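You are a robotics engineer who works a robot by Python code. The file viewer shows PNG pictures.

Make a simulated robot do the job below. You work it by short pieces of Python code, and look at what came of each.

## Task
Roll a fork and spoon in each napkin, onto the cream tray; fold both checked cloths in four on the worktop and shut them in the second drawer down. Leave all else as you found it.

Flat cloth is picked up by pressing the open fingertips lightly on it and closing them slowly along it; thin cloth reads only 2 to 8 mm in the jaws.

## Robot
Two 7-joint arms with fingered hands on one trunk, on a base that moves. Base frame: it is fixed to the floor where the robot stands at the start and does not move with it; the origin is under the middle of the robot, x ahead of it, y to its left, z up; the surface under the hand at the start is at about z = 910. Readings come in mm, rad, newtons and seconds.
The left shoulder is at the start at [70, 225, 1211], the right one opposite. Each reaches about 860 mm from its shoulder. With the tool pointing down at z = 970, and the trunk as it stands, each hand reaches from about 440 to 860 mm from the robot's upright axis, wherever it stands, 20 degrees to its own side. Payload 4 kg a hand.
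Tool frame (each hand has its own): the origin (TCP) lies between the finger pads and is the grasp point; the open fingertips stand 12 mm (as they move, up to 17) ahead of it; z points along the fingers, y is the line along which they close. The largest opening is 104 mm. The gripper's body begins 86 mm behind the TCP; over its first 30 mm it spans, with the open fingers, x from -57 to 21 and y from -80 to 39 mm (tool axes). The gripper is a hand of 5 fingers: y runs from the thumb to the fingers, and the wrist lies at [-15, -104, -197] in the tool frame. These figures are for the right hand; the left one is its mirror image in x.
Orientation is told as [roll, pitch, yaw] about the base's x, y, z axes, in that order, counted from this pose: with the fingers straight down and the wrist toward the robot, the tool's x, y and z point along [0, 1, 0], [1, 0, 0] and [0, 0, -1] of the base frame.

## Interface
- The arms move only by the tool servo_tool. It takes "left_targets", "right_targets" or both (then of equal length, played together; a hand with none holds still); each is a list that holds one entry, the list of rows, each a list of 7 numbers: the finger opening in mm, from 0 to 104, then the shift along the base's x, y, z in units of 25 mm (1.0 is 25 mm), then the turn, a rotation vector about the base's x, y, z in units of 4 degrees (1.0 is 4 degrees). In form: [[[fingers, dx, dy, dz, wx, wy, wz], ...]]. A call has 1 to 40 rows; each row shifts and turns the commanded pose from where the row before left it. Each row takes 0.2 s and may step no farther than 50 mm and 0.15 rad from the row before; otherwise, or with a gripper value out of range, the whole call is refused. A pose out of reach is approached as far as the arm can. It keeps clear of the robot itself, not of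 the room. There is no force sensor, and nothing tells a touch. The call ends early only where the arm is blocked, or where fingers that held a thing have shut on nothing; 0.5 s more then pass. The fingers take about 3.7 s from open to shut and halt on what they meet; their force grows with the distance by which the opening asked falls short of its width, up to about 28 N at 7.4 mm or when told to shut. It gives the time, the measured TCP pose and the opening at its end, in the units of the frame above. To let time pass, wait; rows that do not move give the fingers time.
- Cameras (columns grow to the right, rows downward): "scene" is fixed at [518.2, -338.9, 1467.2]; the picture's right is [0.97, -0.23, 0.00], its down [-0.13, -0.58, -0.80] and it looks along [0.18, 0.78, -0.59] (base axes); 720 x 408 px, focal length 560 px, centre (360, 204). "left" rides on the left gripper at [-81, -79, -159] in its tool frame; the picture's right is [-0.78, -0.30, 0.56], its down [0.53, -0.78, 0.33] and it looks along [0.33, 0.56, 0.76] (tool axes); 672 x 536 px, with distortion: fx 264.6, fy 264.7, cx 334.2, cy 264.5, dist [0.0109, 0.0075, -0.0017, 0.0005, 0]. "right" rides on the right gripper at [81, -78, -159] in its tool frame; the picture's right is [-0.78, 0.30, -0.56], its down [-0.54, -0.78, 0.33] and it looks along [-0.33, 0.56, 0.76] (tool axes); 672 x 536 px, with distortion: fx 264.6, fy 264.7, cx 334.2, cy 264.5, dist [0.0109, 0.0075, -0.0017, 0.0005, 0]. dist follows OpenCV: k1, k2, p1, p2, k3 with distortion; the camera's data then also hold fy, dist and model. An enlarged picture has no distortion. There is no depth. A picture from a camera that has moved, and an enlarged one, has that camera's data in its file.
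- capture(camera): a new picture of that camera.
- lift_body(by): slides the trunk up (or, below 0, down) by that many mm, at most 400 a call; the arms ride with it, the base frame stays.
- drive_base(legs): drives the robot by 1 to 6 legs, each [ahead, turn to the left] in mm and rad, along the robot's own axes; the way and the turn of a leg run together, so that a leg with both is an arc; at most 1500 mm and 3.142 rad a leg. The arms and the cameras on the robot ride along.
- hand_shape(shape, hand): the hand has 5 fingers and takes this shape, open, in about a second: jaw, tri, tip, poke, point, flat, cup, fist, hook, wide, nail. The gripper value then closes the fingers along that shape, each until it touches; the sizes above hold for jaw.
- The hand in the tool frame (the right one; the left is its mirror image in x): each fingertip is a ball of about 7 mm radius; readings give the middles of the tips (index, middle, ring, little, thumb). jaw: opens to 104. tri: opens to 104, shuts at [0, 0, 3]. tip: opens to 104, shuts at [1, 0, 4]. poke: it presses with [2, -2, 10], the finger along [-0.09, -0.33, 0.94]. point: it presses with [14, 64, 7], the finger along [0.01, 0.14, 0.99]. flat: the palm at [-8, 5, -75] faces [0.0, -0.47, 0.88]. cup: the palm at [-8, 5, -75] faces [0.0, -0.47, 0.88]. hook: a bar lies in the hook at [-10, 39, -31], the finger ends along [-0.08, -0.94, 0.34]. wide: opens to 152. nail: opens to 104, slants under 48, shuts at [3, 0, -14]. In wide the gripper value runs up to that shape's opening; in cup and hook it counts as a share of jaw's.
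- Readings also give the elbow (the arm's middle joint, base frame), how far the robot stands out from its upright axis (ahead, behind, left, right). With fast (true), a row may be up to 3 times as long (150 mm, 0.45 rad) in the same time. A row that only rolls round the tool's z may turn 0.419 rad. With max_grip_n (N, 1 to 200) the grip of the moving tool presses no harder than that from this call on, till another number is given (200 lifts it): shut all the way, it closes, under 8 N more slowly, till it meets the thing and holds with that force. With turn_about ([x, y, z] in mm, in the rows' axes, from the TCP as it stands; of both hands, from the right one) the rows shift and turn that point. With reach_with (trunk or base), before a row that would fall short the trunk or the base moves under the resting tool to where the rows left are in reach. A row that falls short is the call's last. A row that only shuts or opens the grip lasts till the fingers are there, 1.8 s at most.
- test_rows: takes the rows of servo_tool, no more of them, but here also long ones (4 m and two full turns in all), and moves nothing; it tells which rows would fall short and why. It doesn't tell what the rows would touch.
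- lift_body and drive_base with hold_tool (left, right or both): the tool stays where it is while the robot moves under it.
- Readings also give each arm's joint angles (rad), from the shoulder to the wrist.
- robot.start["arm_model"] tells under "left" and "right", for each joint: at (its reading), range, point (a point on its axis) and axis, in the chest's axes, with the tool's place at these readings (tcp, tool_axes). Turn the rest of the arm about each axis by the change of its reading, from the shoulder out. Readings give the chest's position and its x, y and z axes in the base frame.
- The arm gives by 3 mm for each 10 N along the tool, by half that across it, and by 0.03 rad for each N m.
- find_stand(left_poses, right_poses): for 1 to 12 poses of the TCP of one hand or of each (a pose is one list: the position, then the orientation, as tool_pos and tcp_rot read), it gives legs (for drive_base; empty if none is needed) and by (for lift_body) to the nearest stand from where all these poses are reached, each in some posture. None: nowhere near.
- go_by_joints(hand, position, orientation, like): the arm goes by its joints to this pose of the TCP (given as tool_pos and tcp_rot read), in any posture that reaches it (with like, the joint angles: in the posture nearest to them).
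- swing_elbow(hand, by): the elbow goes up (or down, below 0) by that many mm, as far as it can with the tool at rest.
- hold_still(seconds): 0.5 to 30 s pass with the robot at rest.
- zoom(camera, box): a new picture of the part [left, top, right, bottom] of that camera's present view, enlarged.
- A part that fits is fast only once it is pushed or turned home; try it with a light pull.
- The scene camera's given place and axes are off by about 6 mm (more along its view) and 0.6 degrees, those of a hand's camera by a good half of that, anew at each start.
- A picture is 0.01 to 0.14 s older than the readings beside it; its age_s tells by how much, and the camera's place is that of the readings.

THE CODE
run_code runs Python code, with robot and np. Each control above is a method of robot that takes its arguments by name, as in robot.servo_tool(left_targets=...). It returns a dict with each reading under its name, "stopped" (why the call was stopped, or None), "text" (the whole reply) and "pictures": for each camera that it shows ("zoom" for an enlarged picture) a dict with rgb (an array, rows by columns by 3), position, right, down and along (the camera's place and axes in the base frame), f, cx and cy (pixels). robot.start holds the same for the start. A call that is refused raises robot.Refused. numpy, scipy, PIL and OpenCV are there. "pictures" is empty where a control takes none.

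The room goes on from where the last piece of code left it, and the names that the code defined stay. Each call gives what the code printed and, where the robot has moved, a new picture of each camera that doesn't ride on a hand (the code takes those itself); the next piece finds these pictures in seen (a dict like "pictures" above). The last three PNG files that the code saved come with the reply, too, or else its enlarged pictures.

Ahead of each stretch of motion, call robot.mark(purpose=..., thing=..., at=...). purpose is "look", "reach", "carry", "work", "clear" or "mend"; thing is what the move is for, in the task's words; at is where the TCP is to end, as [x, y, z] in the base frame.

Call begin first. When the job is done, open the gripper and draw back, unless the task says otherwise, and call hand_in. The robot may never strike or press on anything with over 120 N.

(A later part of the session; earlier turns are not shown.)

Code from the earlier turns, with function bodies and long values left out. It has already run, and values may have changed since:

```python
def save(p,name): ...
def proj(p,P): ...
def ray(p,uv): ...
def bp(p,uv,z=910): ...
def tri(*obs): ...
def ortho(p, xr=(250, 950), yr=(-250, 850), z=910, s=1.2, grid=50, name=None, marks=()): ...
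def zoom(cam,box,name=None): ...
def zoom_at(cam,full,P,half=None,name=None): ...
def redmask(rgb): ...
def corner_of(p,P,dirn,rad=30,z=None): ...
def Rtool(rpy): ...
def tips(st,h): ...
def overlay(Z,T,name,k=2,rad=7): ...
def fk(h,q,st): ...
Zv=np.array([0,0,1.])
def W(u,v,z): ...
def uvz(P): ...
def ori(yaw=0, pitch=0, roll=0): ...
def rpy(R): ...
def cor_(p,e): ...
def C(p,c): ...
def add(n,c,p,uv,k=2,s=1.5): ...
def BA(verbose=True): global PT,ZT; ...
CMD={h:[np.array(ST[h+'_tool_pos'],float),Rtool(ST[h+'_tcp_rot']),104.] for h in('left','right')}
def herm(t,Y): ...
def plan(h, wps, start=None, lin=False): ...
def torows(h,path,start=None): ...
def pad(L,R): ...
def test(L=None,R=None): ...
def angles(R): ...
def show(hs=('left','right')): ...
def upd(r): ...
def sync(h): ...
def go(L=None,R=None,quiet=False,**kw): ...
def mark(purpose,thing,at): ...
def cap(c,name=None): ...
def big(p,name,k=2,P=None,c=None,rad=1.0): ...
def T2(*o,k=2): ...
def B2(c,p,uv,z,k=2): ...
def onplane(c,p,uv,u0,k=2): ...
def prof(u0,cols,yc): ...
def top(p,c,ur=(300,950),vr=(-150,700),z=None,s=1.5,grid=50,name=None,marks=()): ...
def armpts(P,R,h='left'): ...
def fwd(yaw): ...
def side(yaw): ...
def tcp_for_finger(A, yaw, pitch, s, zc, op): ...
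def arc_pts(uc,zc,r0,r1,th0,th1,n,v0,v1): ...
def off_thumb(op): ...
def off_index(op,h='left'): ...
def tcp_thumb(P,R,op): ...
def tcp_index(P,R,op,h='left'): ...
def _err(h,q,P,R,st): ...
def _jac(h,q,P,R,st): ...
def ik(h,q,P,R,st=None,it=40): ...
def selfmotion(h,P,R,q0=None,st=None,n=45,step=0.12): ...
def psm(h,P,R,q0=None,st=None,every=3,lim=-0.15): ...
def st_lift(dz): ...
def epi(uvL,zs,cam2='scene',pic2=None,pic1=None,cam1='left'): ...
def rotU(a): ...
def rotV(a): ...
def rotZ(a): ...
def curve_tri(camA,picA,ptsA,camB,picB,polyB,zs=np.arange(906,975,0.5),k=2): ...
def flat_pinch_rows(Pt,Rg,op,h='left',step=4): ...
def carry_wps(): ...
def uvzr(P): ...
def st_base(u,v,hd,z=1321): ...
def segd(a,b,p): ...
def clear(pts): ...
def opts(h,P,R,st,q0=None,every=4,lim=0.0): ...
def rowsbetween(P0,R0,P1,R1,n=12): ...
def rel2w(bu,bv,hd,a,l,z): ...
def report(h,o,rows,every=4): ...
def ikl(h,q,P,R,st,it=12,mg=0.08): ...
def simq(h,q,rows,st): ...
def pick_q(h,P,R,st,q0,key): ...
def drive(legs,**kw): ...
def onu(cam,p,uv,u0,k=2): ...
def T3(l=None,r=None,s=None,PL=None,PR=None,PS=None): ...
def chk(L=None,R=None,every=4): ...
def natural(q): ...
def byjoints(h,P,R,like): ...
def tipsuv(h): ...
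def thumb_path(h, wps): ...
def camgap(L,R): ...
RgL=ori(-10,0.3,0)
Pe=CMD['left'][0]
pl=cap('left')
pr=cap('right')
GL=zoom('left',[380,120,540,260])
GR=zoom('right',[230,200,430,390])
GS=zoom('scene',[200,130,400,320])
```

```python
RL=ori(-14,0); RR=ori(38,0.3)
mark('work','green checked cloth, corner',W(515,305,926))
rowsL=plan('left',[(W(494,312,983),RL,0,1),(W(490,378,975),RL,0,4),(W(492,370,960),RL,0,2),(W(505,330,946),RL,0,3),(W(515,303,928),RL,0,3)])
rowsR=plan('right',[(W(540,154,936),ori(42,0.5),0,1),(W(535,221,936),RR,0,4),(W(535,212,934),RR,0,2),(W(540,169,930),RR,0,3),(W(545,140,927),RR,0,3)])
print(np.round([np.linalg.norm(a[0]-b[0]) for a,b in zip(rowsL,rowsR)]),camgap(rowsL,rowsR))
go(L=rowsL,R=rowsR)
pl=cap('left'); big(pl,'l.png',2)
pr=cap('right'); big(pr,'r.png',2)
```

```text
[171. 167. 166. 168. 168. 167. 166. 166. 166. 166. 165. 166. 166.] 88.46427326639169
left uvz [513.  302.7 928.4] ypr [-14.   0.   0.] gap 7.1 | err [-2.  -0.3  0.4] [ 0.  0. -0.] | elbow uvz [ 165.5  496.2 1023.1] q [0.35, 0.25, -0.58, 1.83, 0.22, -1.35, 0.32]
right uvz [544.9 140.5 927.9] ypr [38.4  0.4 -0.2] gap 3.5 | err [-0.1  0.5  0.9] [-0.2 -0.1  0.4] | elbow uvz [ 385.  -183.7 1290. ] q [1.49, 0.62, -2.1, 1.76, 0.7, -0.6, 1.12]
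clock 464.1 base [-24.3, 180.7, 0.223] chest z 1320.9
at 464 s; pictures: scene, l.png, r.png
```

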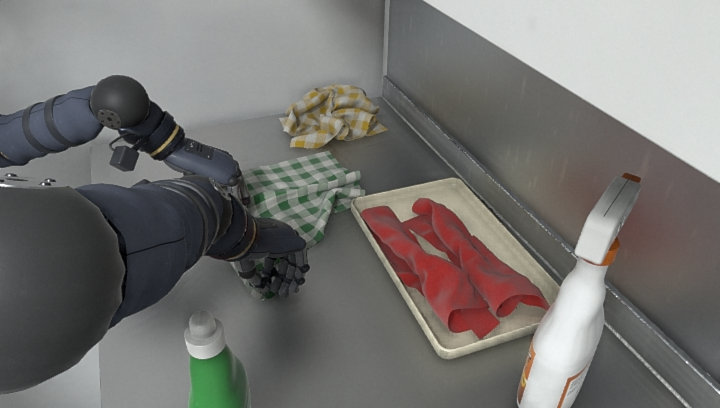

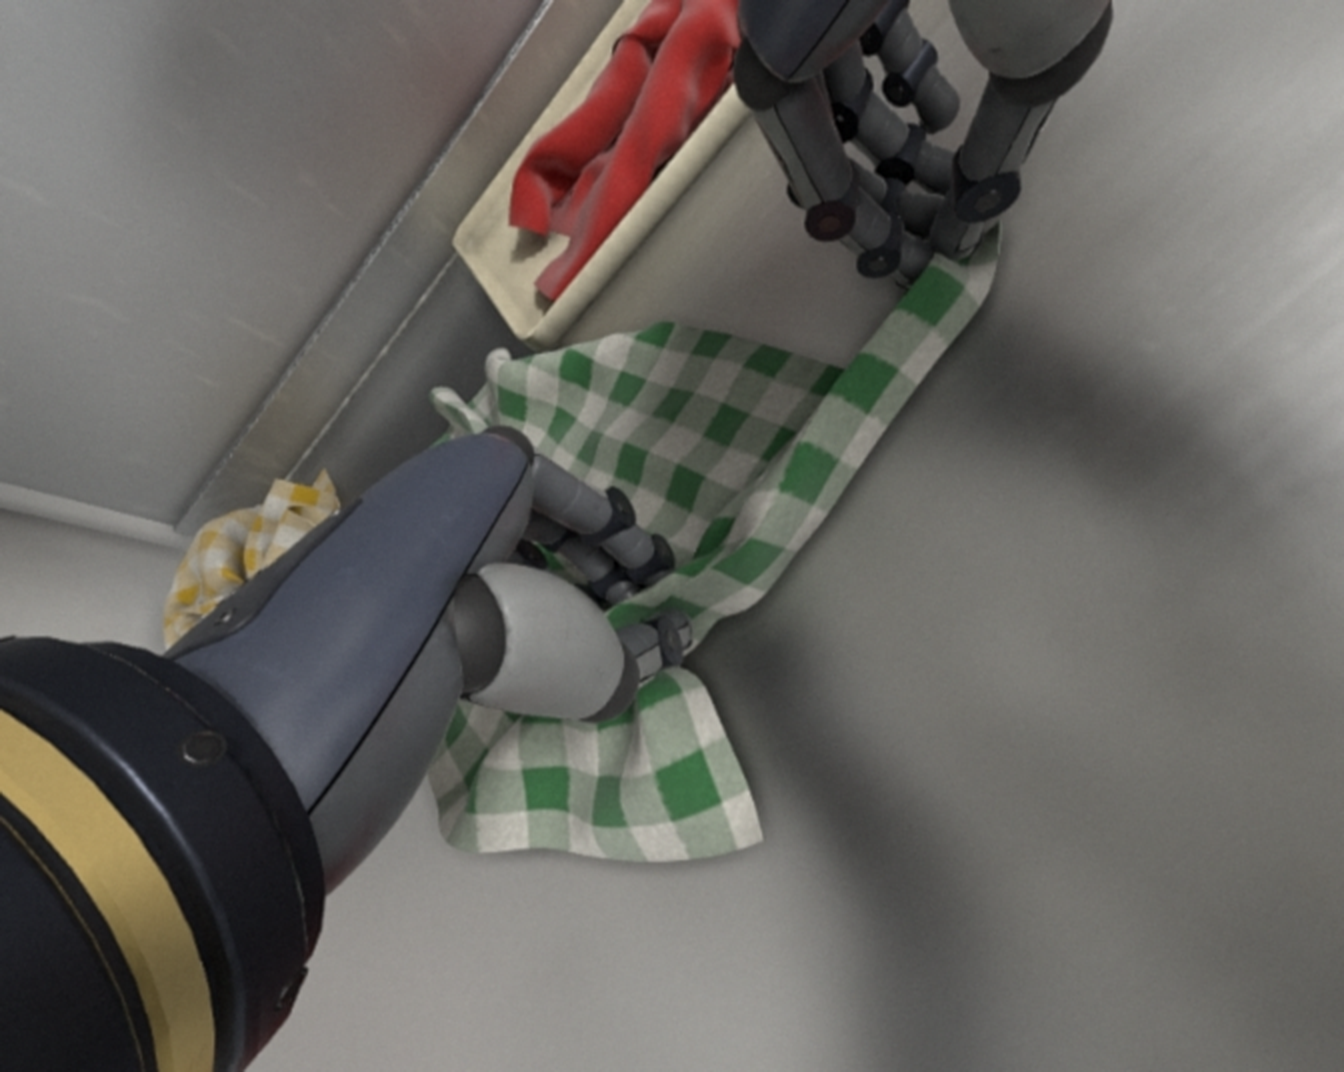

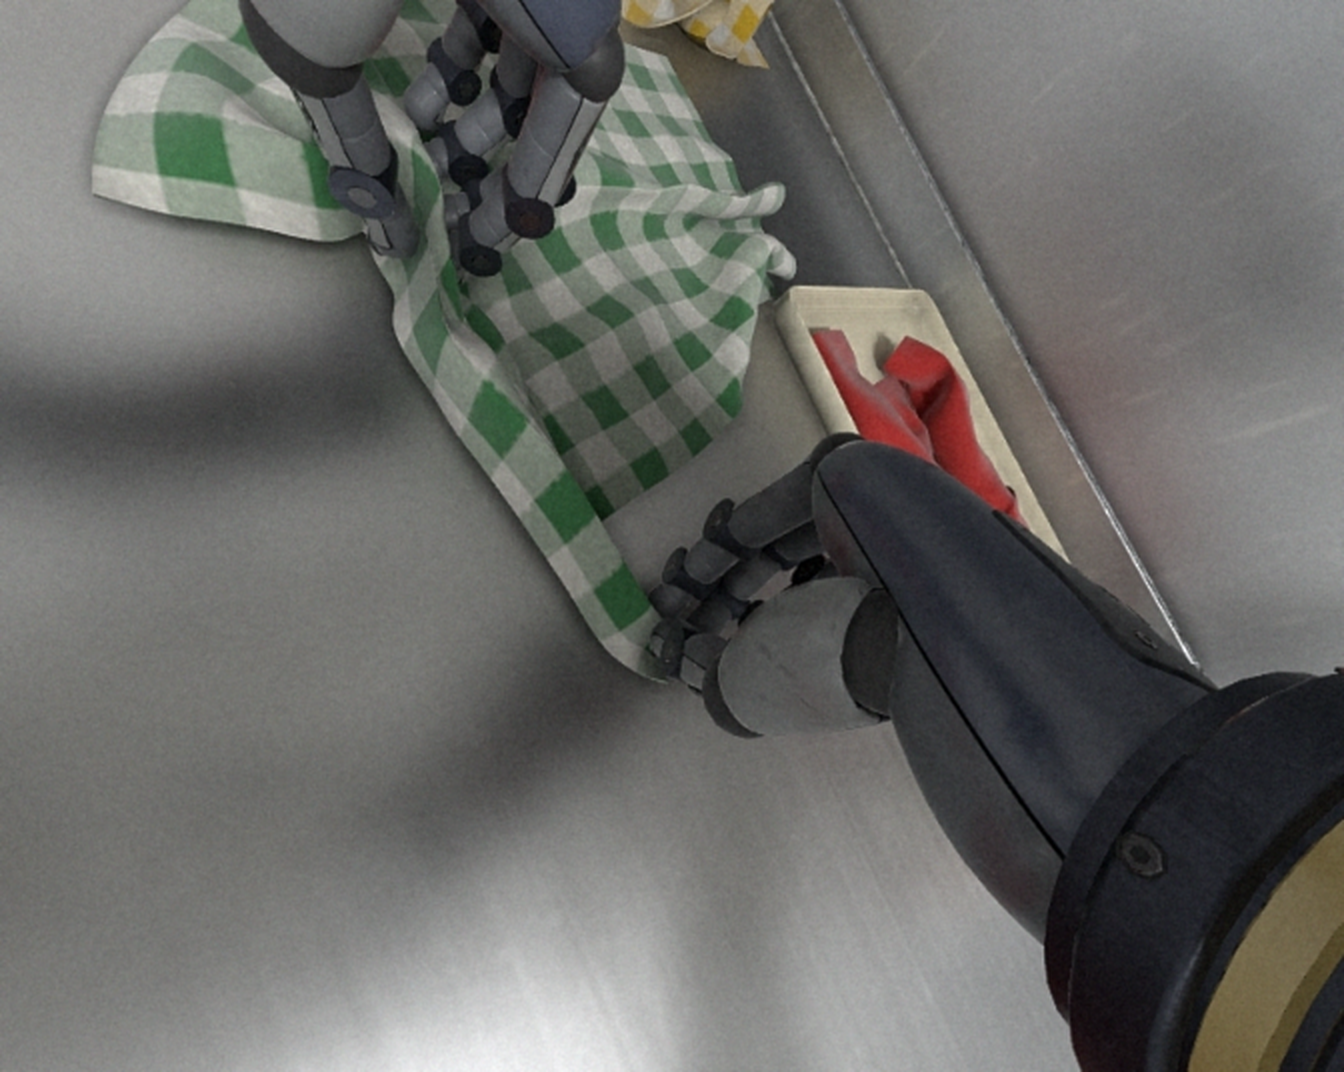

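```python
show()
pl=cap('left'); pr=cap('right')
top(pl,'left',(420,680),(110,430),z=914,s=3.5,grid=20,name='tl.png')
top(pr,'right',(420,680),(110,430),z=914,s=3.5,grid=20,name='tr.png')
print('C tip',T2(('left',pl,(762,842)),('right',pr,(93,192))))
```

```text
left uvz [513.  302.7 928.4] ypr [-14.   0.   0.] gap 7.1 | err [-2.  -0.3  0.4] [ 0.  0. -0.] | elbow uvz [ 165.5  496.2 1023.1] q [0.35, 0.25, -0.58, 1.83, 0.22, -1.35, 0.32]
right uvz [544.9 140.5 927.9] ypr [38.4  0.4 -0.2] gap 3.5 | err [-0.1  0.5  0.9] [-0.2 -0.1  0.4] | elbow uvz [ 385.  -183.7 1290. ] q [1.49, 0.62, -2.1, 1.76, 0.7, -0.6, 1.12]
clock 464.1 base [-24.3, 180.7, 0.223] chest z 1320.9
C tip (array([442.1, 321.1, 910.6]), array([0.3, 0.3]))
at 464 s; pictures: tl.png, tr.png
```

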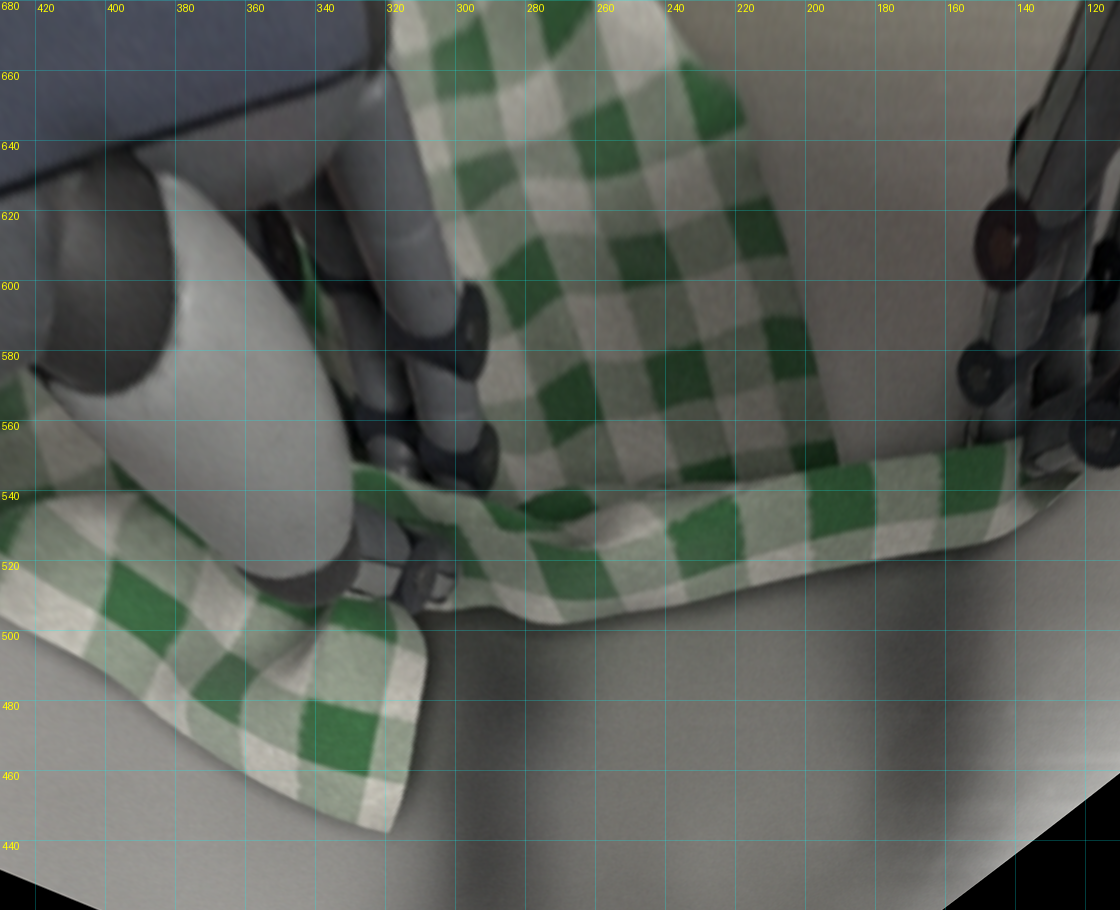

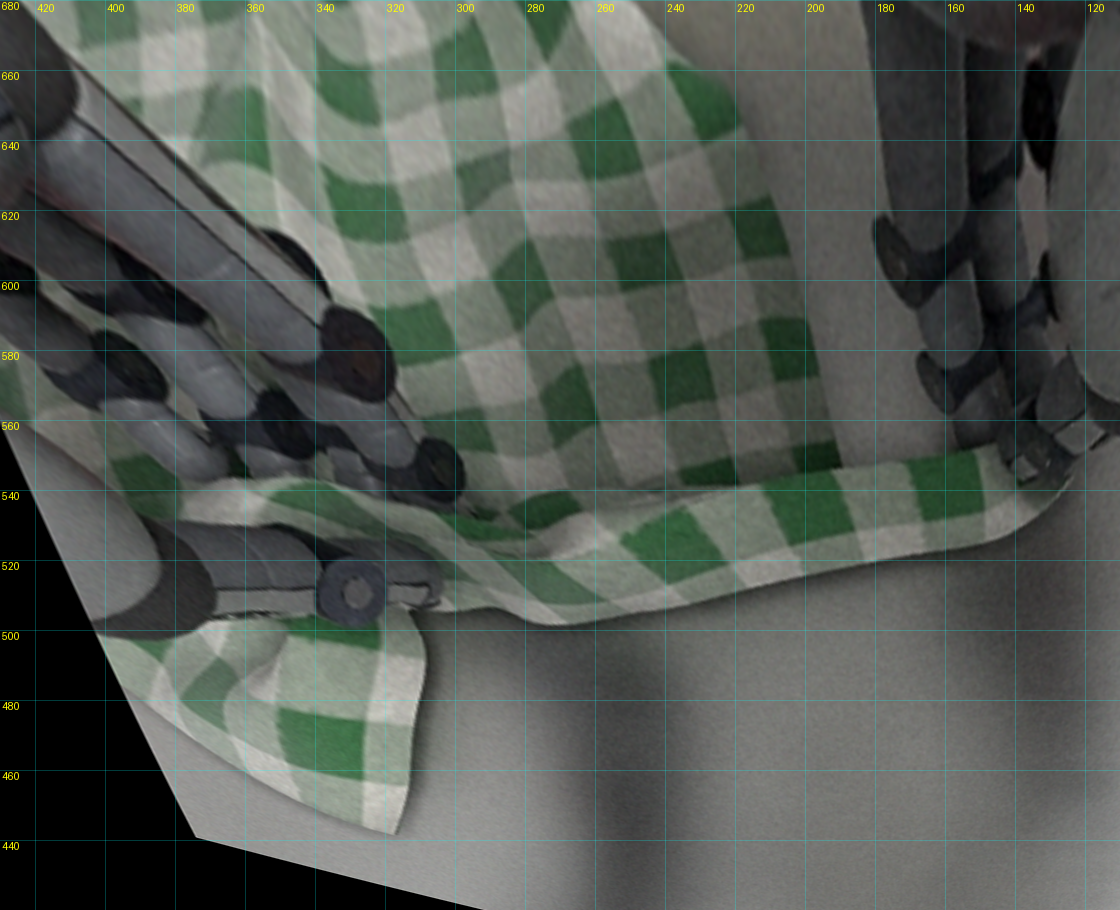

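```python
mark('reach','green checked cloth, corner',W(480,330,930))
RT=ori(-10,-18)
rowsL=plan('left',[(W(515,303,929),RL,14,2),(W(516,303,932),RL,28,2),(W(514,305,958),ori(-14,-4),36,2)])
go(L=rowsL,quiet=True)
rowsL=thumb_path('left',[(W(456,326,945),RT,52,4)])
chk(L=rowsL); print(camgap(rowsL,[CMD['right']]*9))
go(L=rowsL); print(tipsuv('left'))
pl=cap('left'); top(pl,'left',(420,680),(110,430),z=914,s=3.5,grid=20,name='tl.png')
pr=cap('right'); big(pr,'r.png',2)
```

```text
left
  tcp [487. 321. 958.] elb [  84.  519. 1010.] wr [ 332.  363. 1114.] q [ 0.1  0.3 -0.5  2.1 -0.  -1.1  0.4] m 0.42 j4 e 0.000 gaps [391.  63. 999.]
103.06369326645233
left uvz [485.  320.2 959.1] ypr [-10.  -18.3   0.2] gap 50.8 | err [-2.  -0.3  0.7] [ 0.1 -0.3  0. ] | elbow uvz [  81.7  518.9 1009. ] q [0.08, 0.34, -0.53, 2.1, -0.02, -1.09, 0.43]
clock 467.6 base [-24.3, 180.7, 0.223] chest z 1320.9
[[516.3 308.  965.6]
 [518.9 325.2 965.4]
 [520.7 342.5 968.1]
 [520.3 356.9 981. ]
 [454.6 326.5 946.4]]
at 468 s; pictures: scene, tl.png, r.png
```

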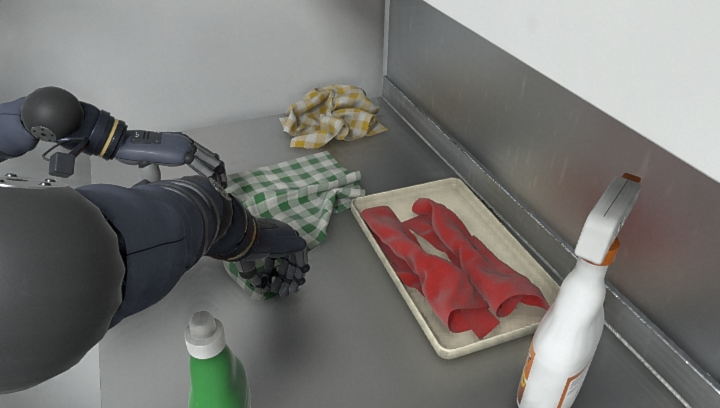

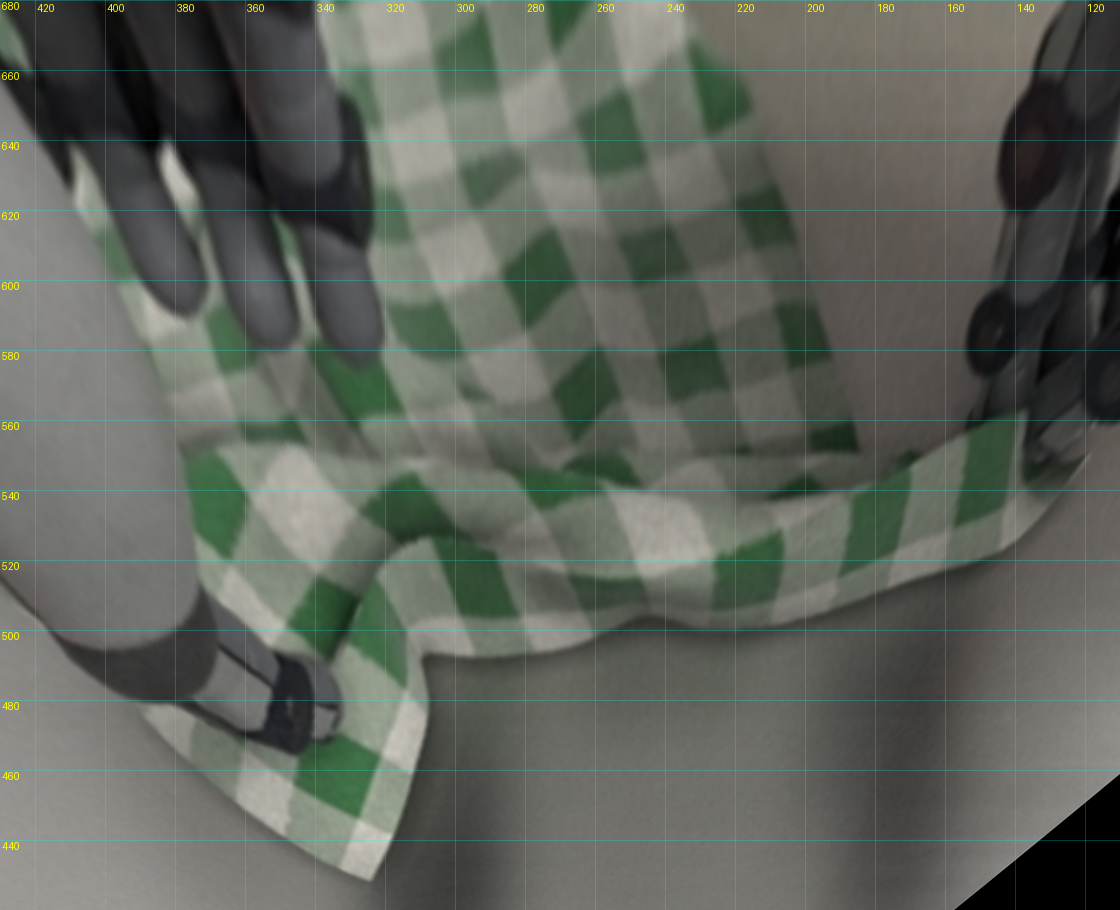

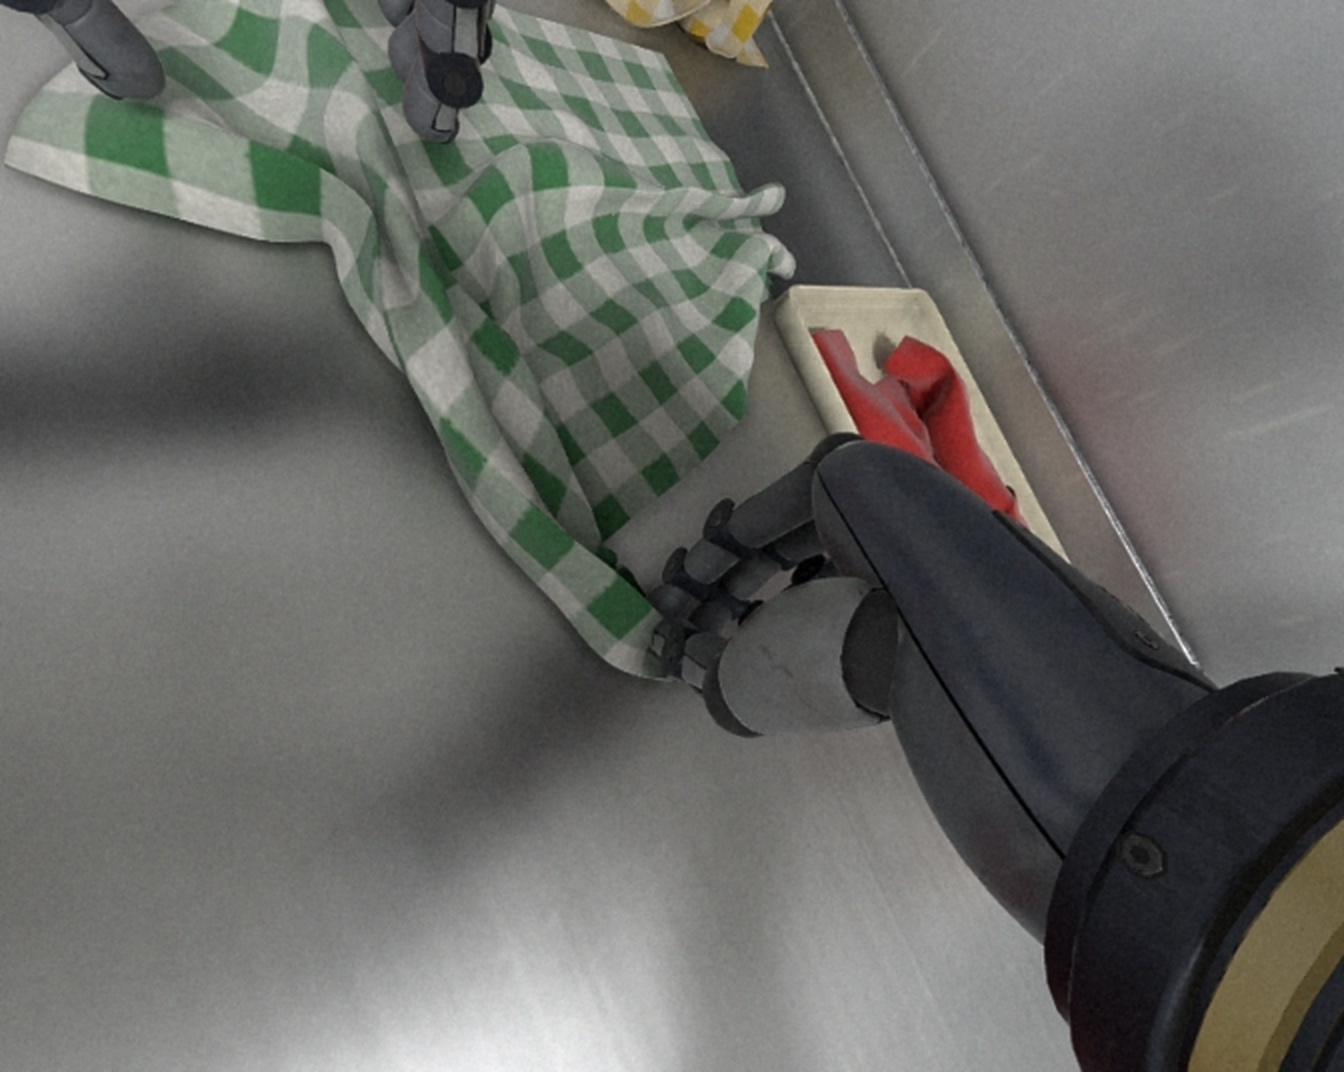

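```python
mark('work','green checked cloth, corner',W(505,378,922))
rowsL=thumb_path('left',[(W(449,327,927),RT,54,2),(W(449,327,917.8),RT,54,2),(W(455,352,917.8),ori(-2,-16),54,3),(W(476,378,917.8),ori(8,-9),54,3)])
chk(L=rowsL,every=10)
go(L=rowsL); print(tipsuv('left'))
pl=cap('left'); top(pl,'left',(420,680),(110,470),z=914,s=3.2,grid=20,name='tl.png')
pr=cap('right'); big(pr,'r.png',2)
big(pl,'l.png',2)
```

```text
left
  tcp [510. 383. 926.] elb [ 104.  492. 1005.] wr [ 375.  379. 1105.] q [ 0.1  0.2 -0.4  1.9 -0.1 -1.3  0.5] m 0.57 j4 e 0.000 gaps [395.  90. 999.]
left uvz [507.7 380.9 929.3] ypr [ 8.  -8.9 -0. ] gap 57.3 | err [-2.  -1.9  3.1] [-0.   0.1 -0. ] | elbow uvz [ 104.6  492.8 1006. ] q [0.14, 0.25, -0.42, 1.95, -0.1, -1.28, 0.54]
clock 470.3 base [-24.3, 180.7, 0.223] chest z 1321.9
[[541.9 379.  930.3]
 [540.6 396.1 930.8]
 [535.9 413.2 932.9]
 [533.2 427.2 946.1]
 [472.5 374.8 919.1]]
at 471 s; pictures: scene, tl.png, r.png, l.png
```

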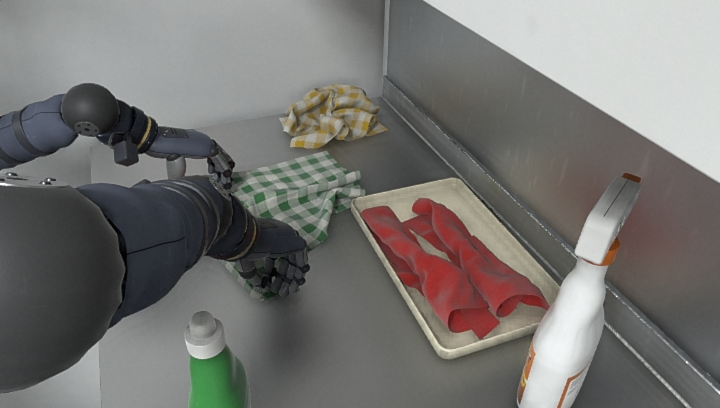

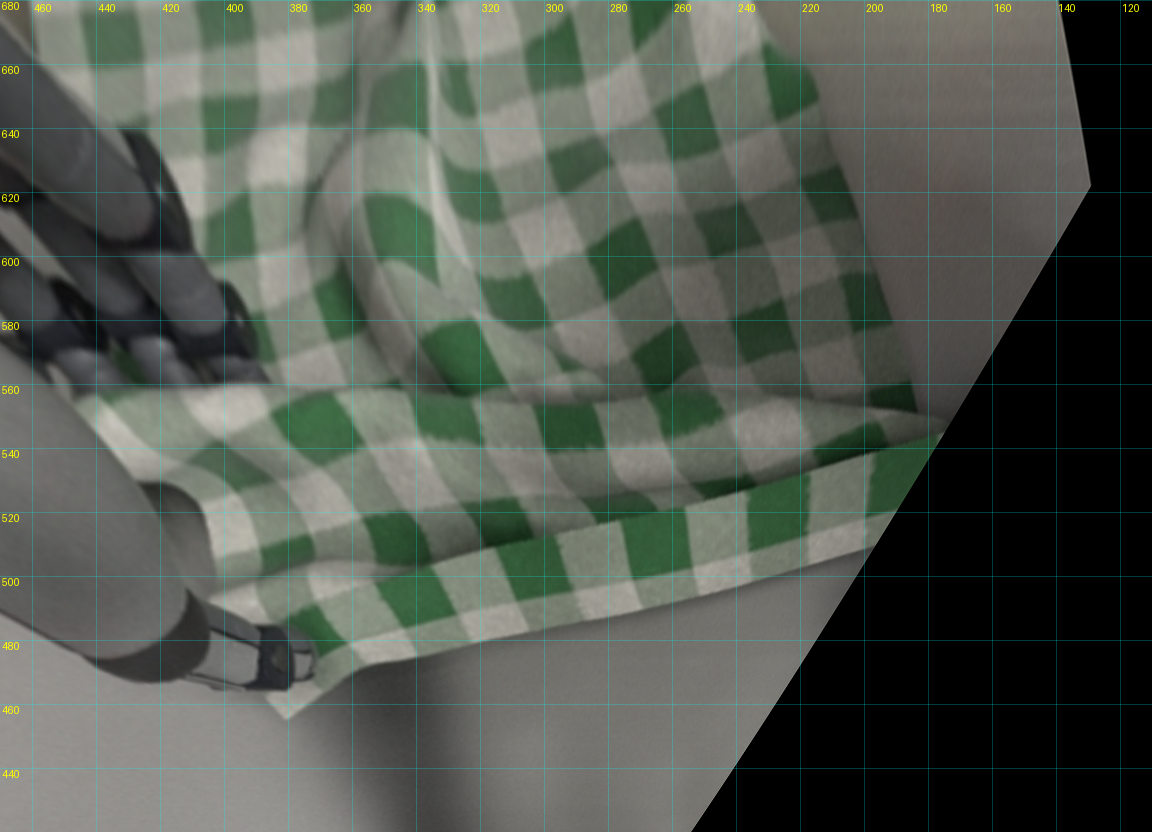

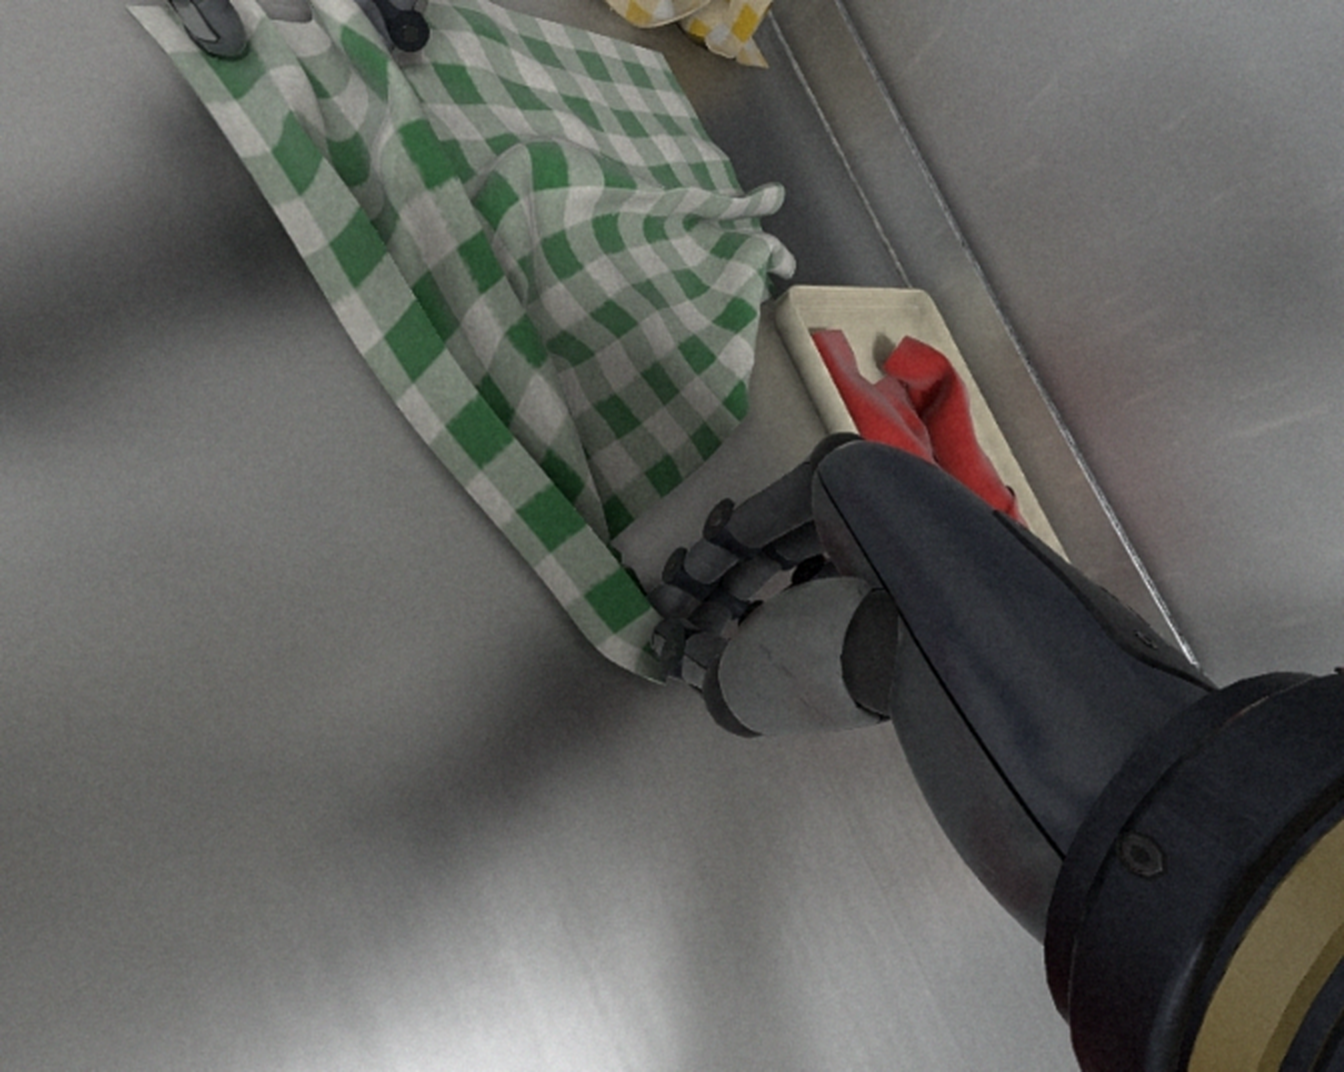

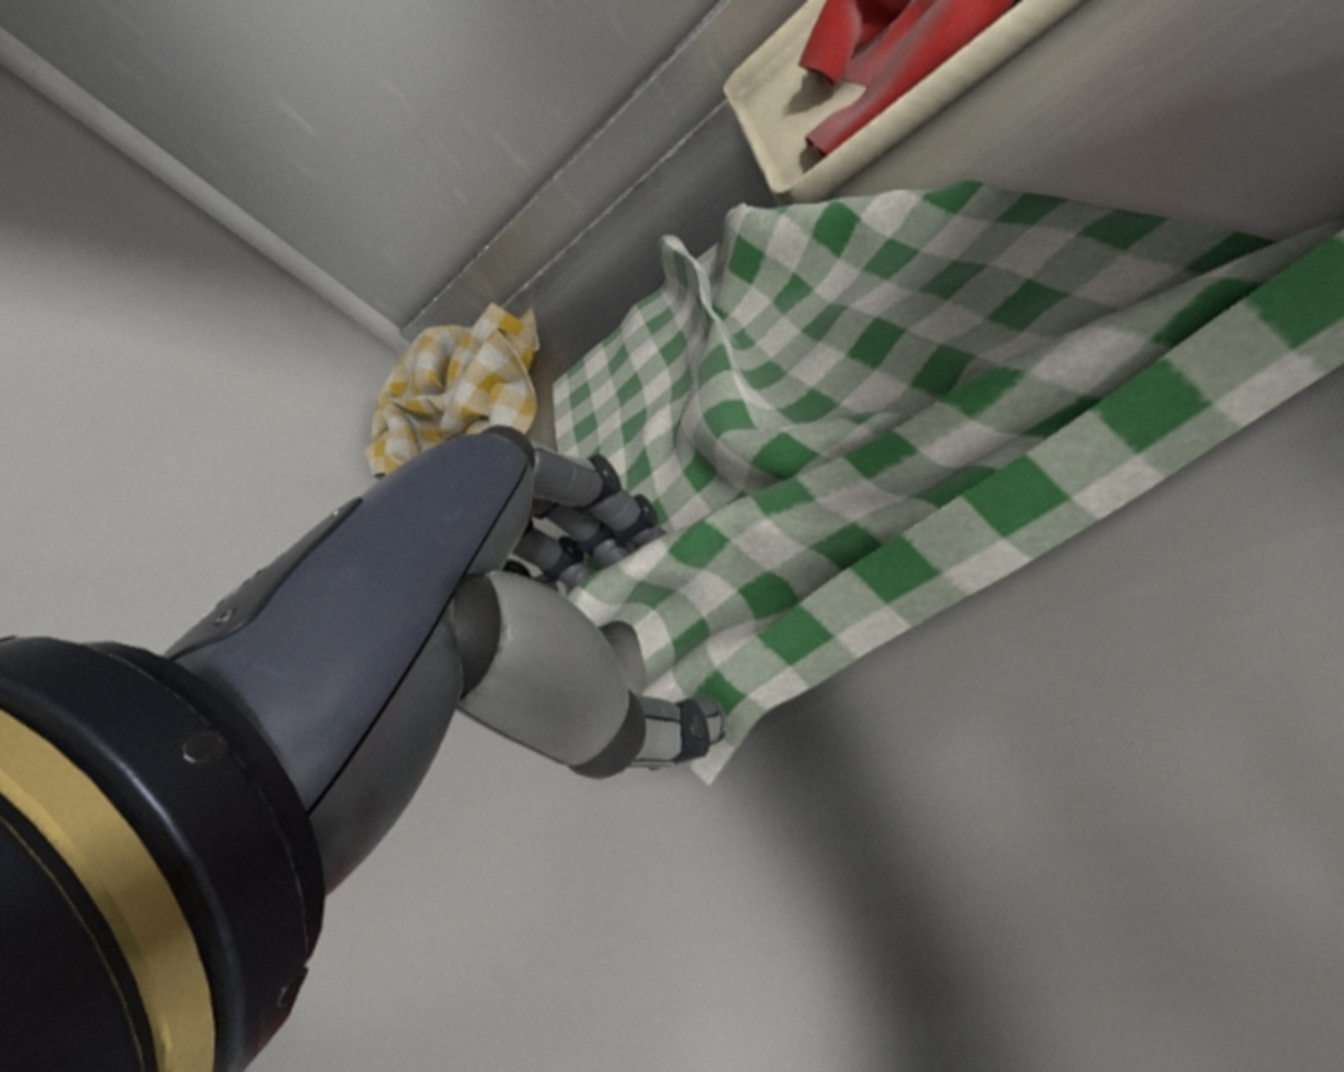

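```python
mark('work','green checked cloth',W(455,385,925))
rowsL=thumb_path('left',[(W(474,377,917.8),ori(8,-24),54,2),(W(445,380,917.8),ori(6,-26),54,3),(W(416,384,917.8),ori(4,-16),54,3)])
rowsR=plan('right',[(W(545,141,931),ori(36,0.3),0,2),(W(515,148,932),ori(30,0.3),0,3),(W(484,153,932),ori(24,0.3),0,3)])
chk(L=rowsL,R=rowsR,every=4)
go(L=rowsL,R=rowsR); print(tipsuv('left'))
pl=cap('left'); top(pl,'left',(380,680),(110,470),z=914,s=3.2,grid=20,name='tl.png')
pr=cap('right'); big(pr,'r.png',2)
big(pl,'l.png',2)
```

```text
left
  tcp [486. 382. 936.] elb [  29.  500. 1004.] wr [ 306.  376. 1068.] q [-0.1  0.3 -0.4  2.1 -0.4 -0.9  0.7] m 0.46 j4 e 0.000 gaps [404.  82. 999.]
  tcp [449. 386. 930.] elb [  26.  528. 1013.] wr [ 293.  391. 1091.] q [-0.1  0.4 -0.4  2.2 -0.2 -1.1  0.6] m 0.36 j4 e 0.000 gaps [425.  54. 999.]
right
  tcp [527. 146. 932.] elb [ 381. -186. 1279.] wr [ 448.   78. 1130.] q [ 1.4  0.6 -2.   1.8  0.6 -0.8  1.3] m 0.53 j3 e 0.000 gaps [ 35. 520. 311.]
  tcp [484. 153. 932.] elb [ 379. -185. 1260.] wr [ 396.   97. 1130.] q [ 1.4  0.6 -2.   2.   0.5 -1.   1.5] m 0.53 j4 e 0.000 gaps [ 48. 501. 292.]
left uvz [446.2 385.3 932.4] ypr [  4.  -16.2   0.1] gap 53.4 | err [-2.5 -1.   2.1] [ 0.1 -0.2  0.1] | elbow uvz [  24.4  528.1 1012. ] q [-0.1, 0.39, -0.44, 2.17, -0.19, -1.11, 0.61]
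right uvz [484.3 153.5 932.9] ypr [24.2  0.1 -0.2] gap 3.2 | err [0.3 0.5 0.9] [-0.1 -0.3  0.2] | elbow uvz [ 379.9 -184.1 1261. ] q [1.38, 0.62, -2.0, 1.99, 0.48, -1.0, 1.5]
clock 473.4 base [-24.3, 180.7, 0.223] chest z 1321.0
[[480.2 381.6 938.2]
 [479.6 398.2 938.3]
 [476.4 415.8 941.5]
 [474.1 429.9 954.2]
 [414.  383.2 919.8]]
at 473 s; pictures: scene, tl.png, r.png, l.png
```

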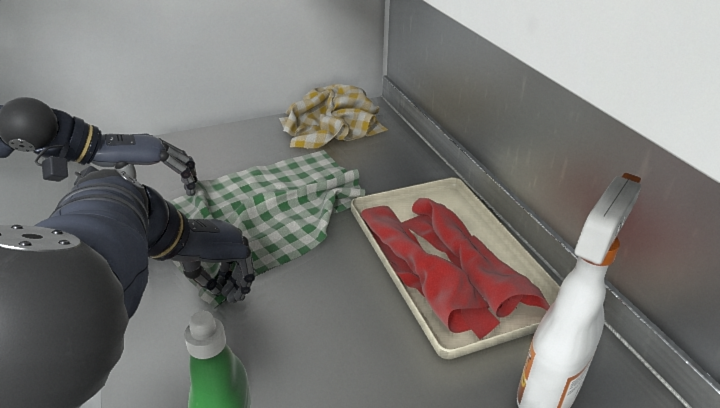

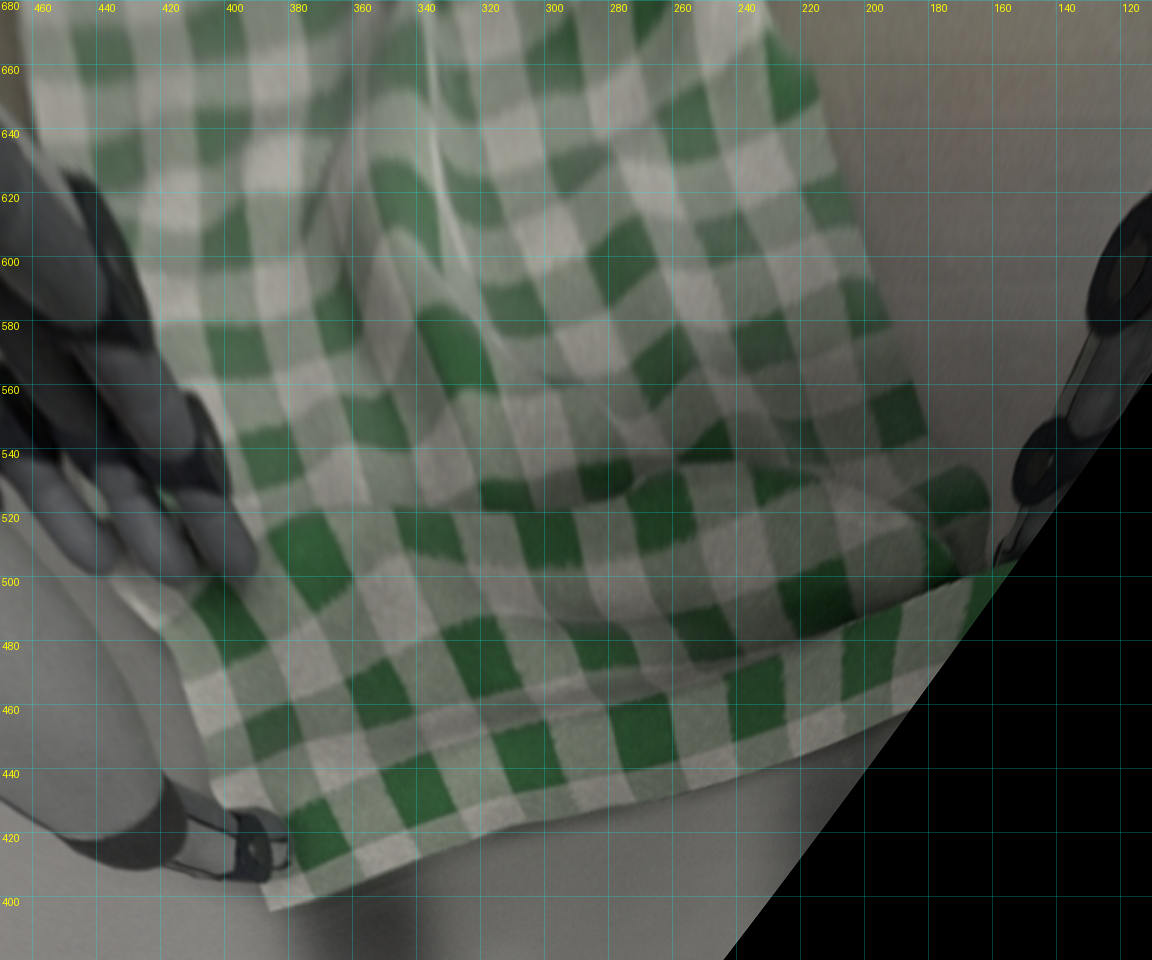

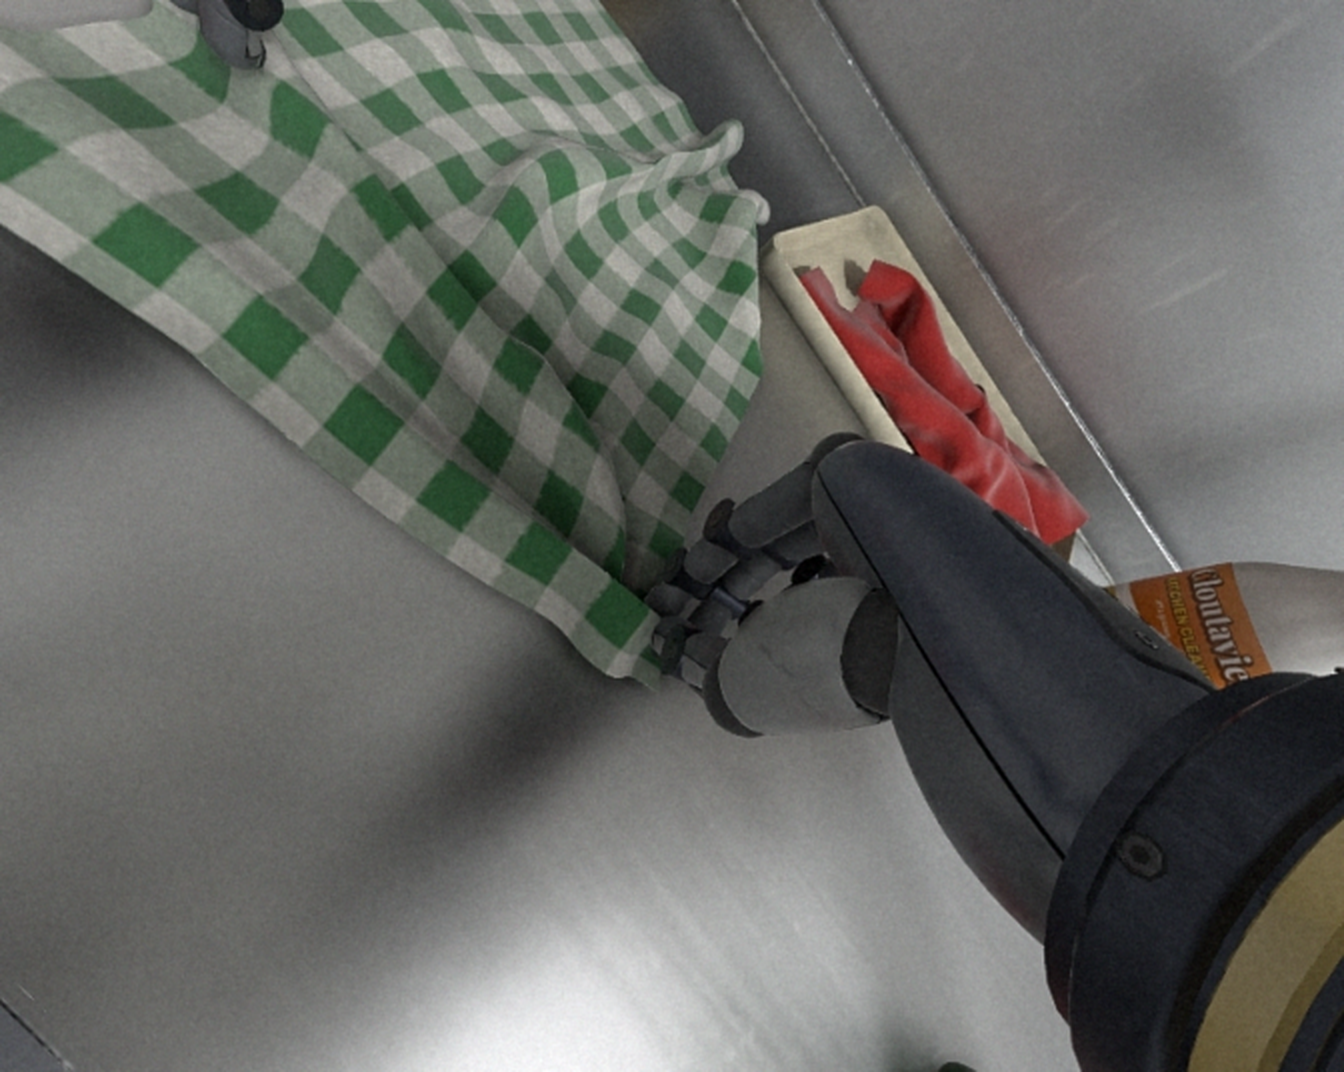

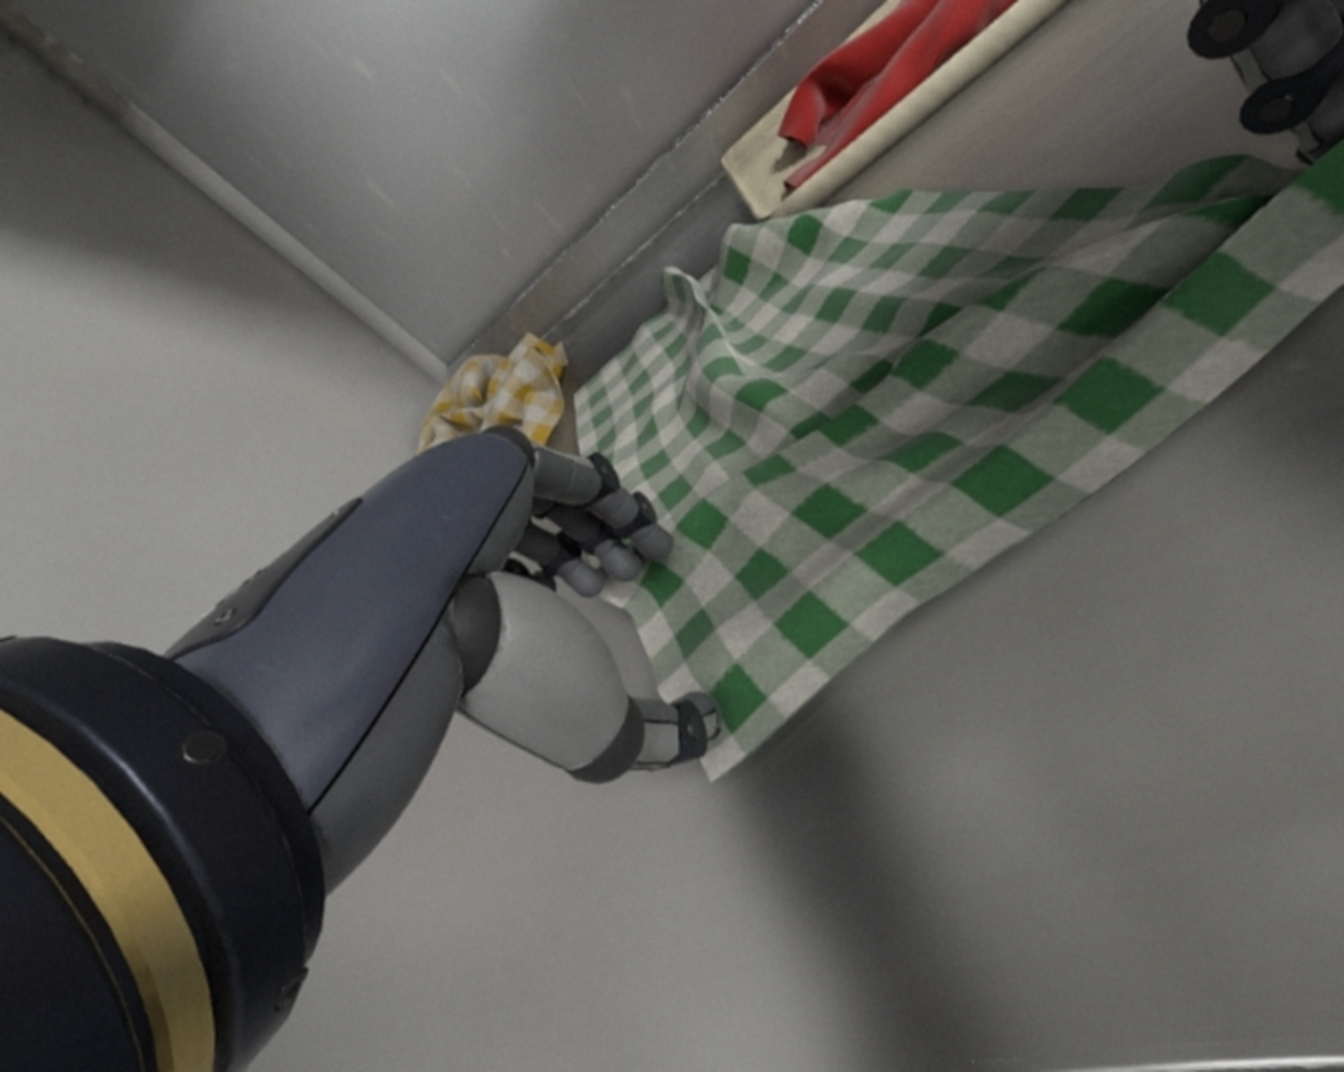

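```python
def pinch_rows(Pt,Rg,op,step=4):
    rows=[];o=op
    while o-step>12:
        o-=step; rows.append((tcp_thumb(Pt,Rg,o),Rg,o))
    Pe=tcp_thumb(Pt+Zv*0.8,Rg,9)
    return rows+[(Pe,Rg,8),(Pe,Rg,0),(Pe,Rg,0),(Pe+Zv*2.5,Rg,0)]
RgL=ori(9,0.3); PtL=W(416,384,917.6)
mark('reach','green checked cloth, corner',tcp_thumb(PtL,RgL,9))
rowsL=thumb_path('left',[(PtL,RgL,54,3)])+pinch_rows(PtL,RgL,54)
RR=ori(26,0.3)
rowsR=plan('right',[(W(484,153,927),RR,0,2),(W(486,154,927),RR,14,3),(W(488,155,931),RR,28,3),(W(494,160,958),ori(30,-12),40,4)])
go(L=rowsL,R=rowsR,max_grip_n=12); print(tipsuv('left')); print(tipsuv('right'))
pr=cap('right'); top(pr,'right',(420,600),(100,300),z=914,s=5,grid=20,name='tr.png')
pl=cap('left'); big(pl,'l.png',2)
```

```text
left uvz [426.9 384.7 923.9] ypr [9.2 0.2 0.1] gap 7.4 | err [-1.5 -1.2  0.1] [ 0.1 -0.1  0.2] | elbow uvz [  63.4  510.1 1006. ] q [0.02, 0.31, -0.42, 2.15, -0.04, -1.48, 0.57]
right uvz [494.6 160.  958.4] ypr [ 30.2 -12.1  -0.2] gap 38.2 | err [ 0.6 -0.   0.4] [-0.1 -0.2  0.2] | elbow uvz [ 363.6 -209.2 1254. ] q [1.34, 0.71, -1.98, 2.07, 0.17, -0.94, 1.55]
clock 477.5 base [-24.3, 180.7, 0.223] chest z 1322.2
[[437.3 381.  921.3]
 [435.2 397.  919.3]
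 [427.4 412.8 924.3]
 [426.7 428.1 936.1]
 [421.1 383.  922. ]]
[[514.1 178.9 959.9]
 [523.5 163.8 960.1]
 [531.6 150.7 964.2]
 [538.4 135.9 976.7]
 [472.3 147.  949.5]]
at 478 s; pictures: scene, tr.png, l.png
```

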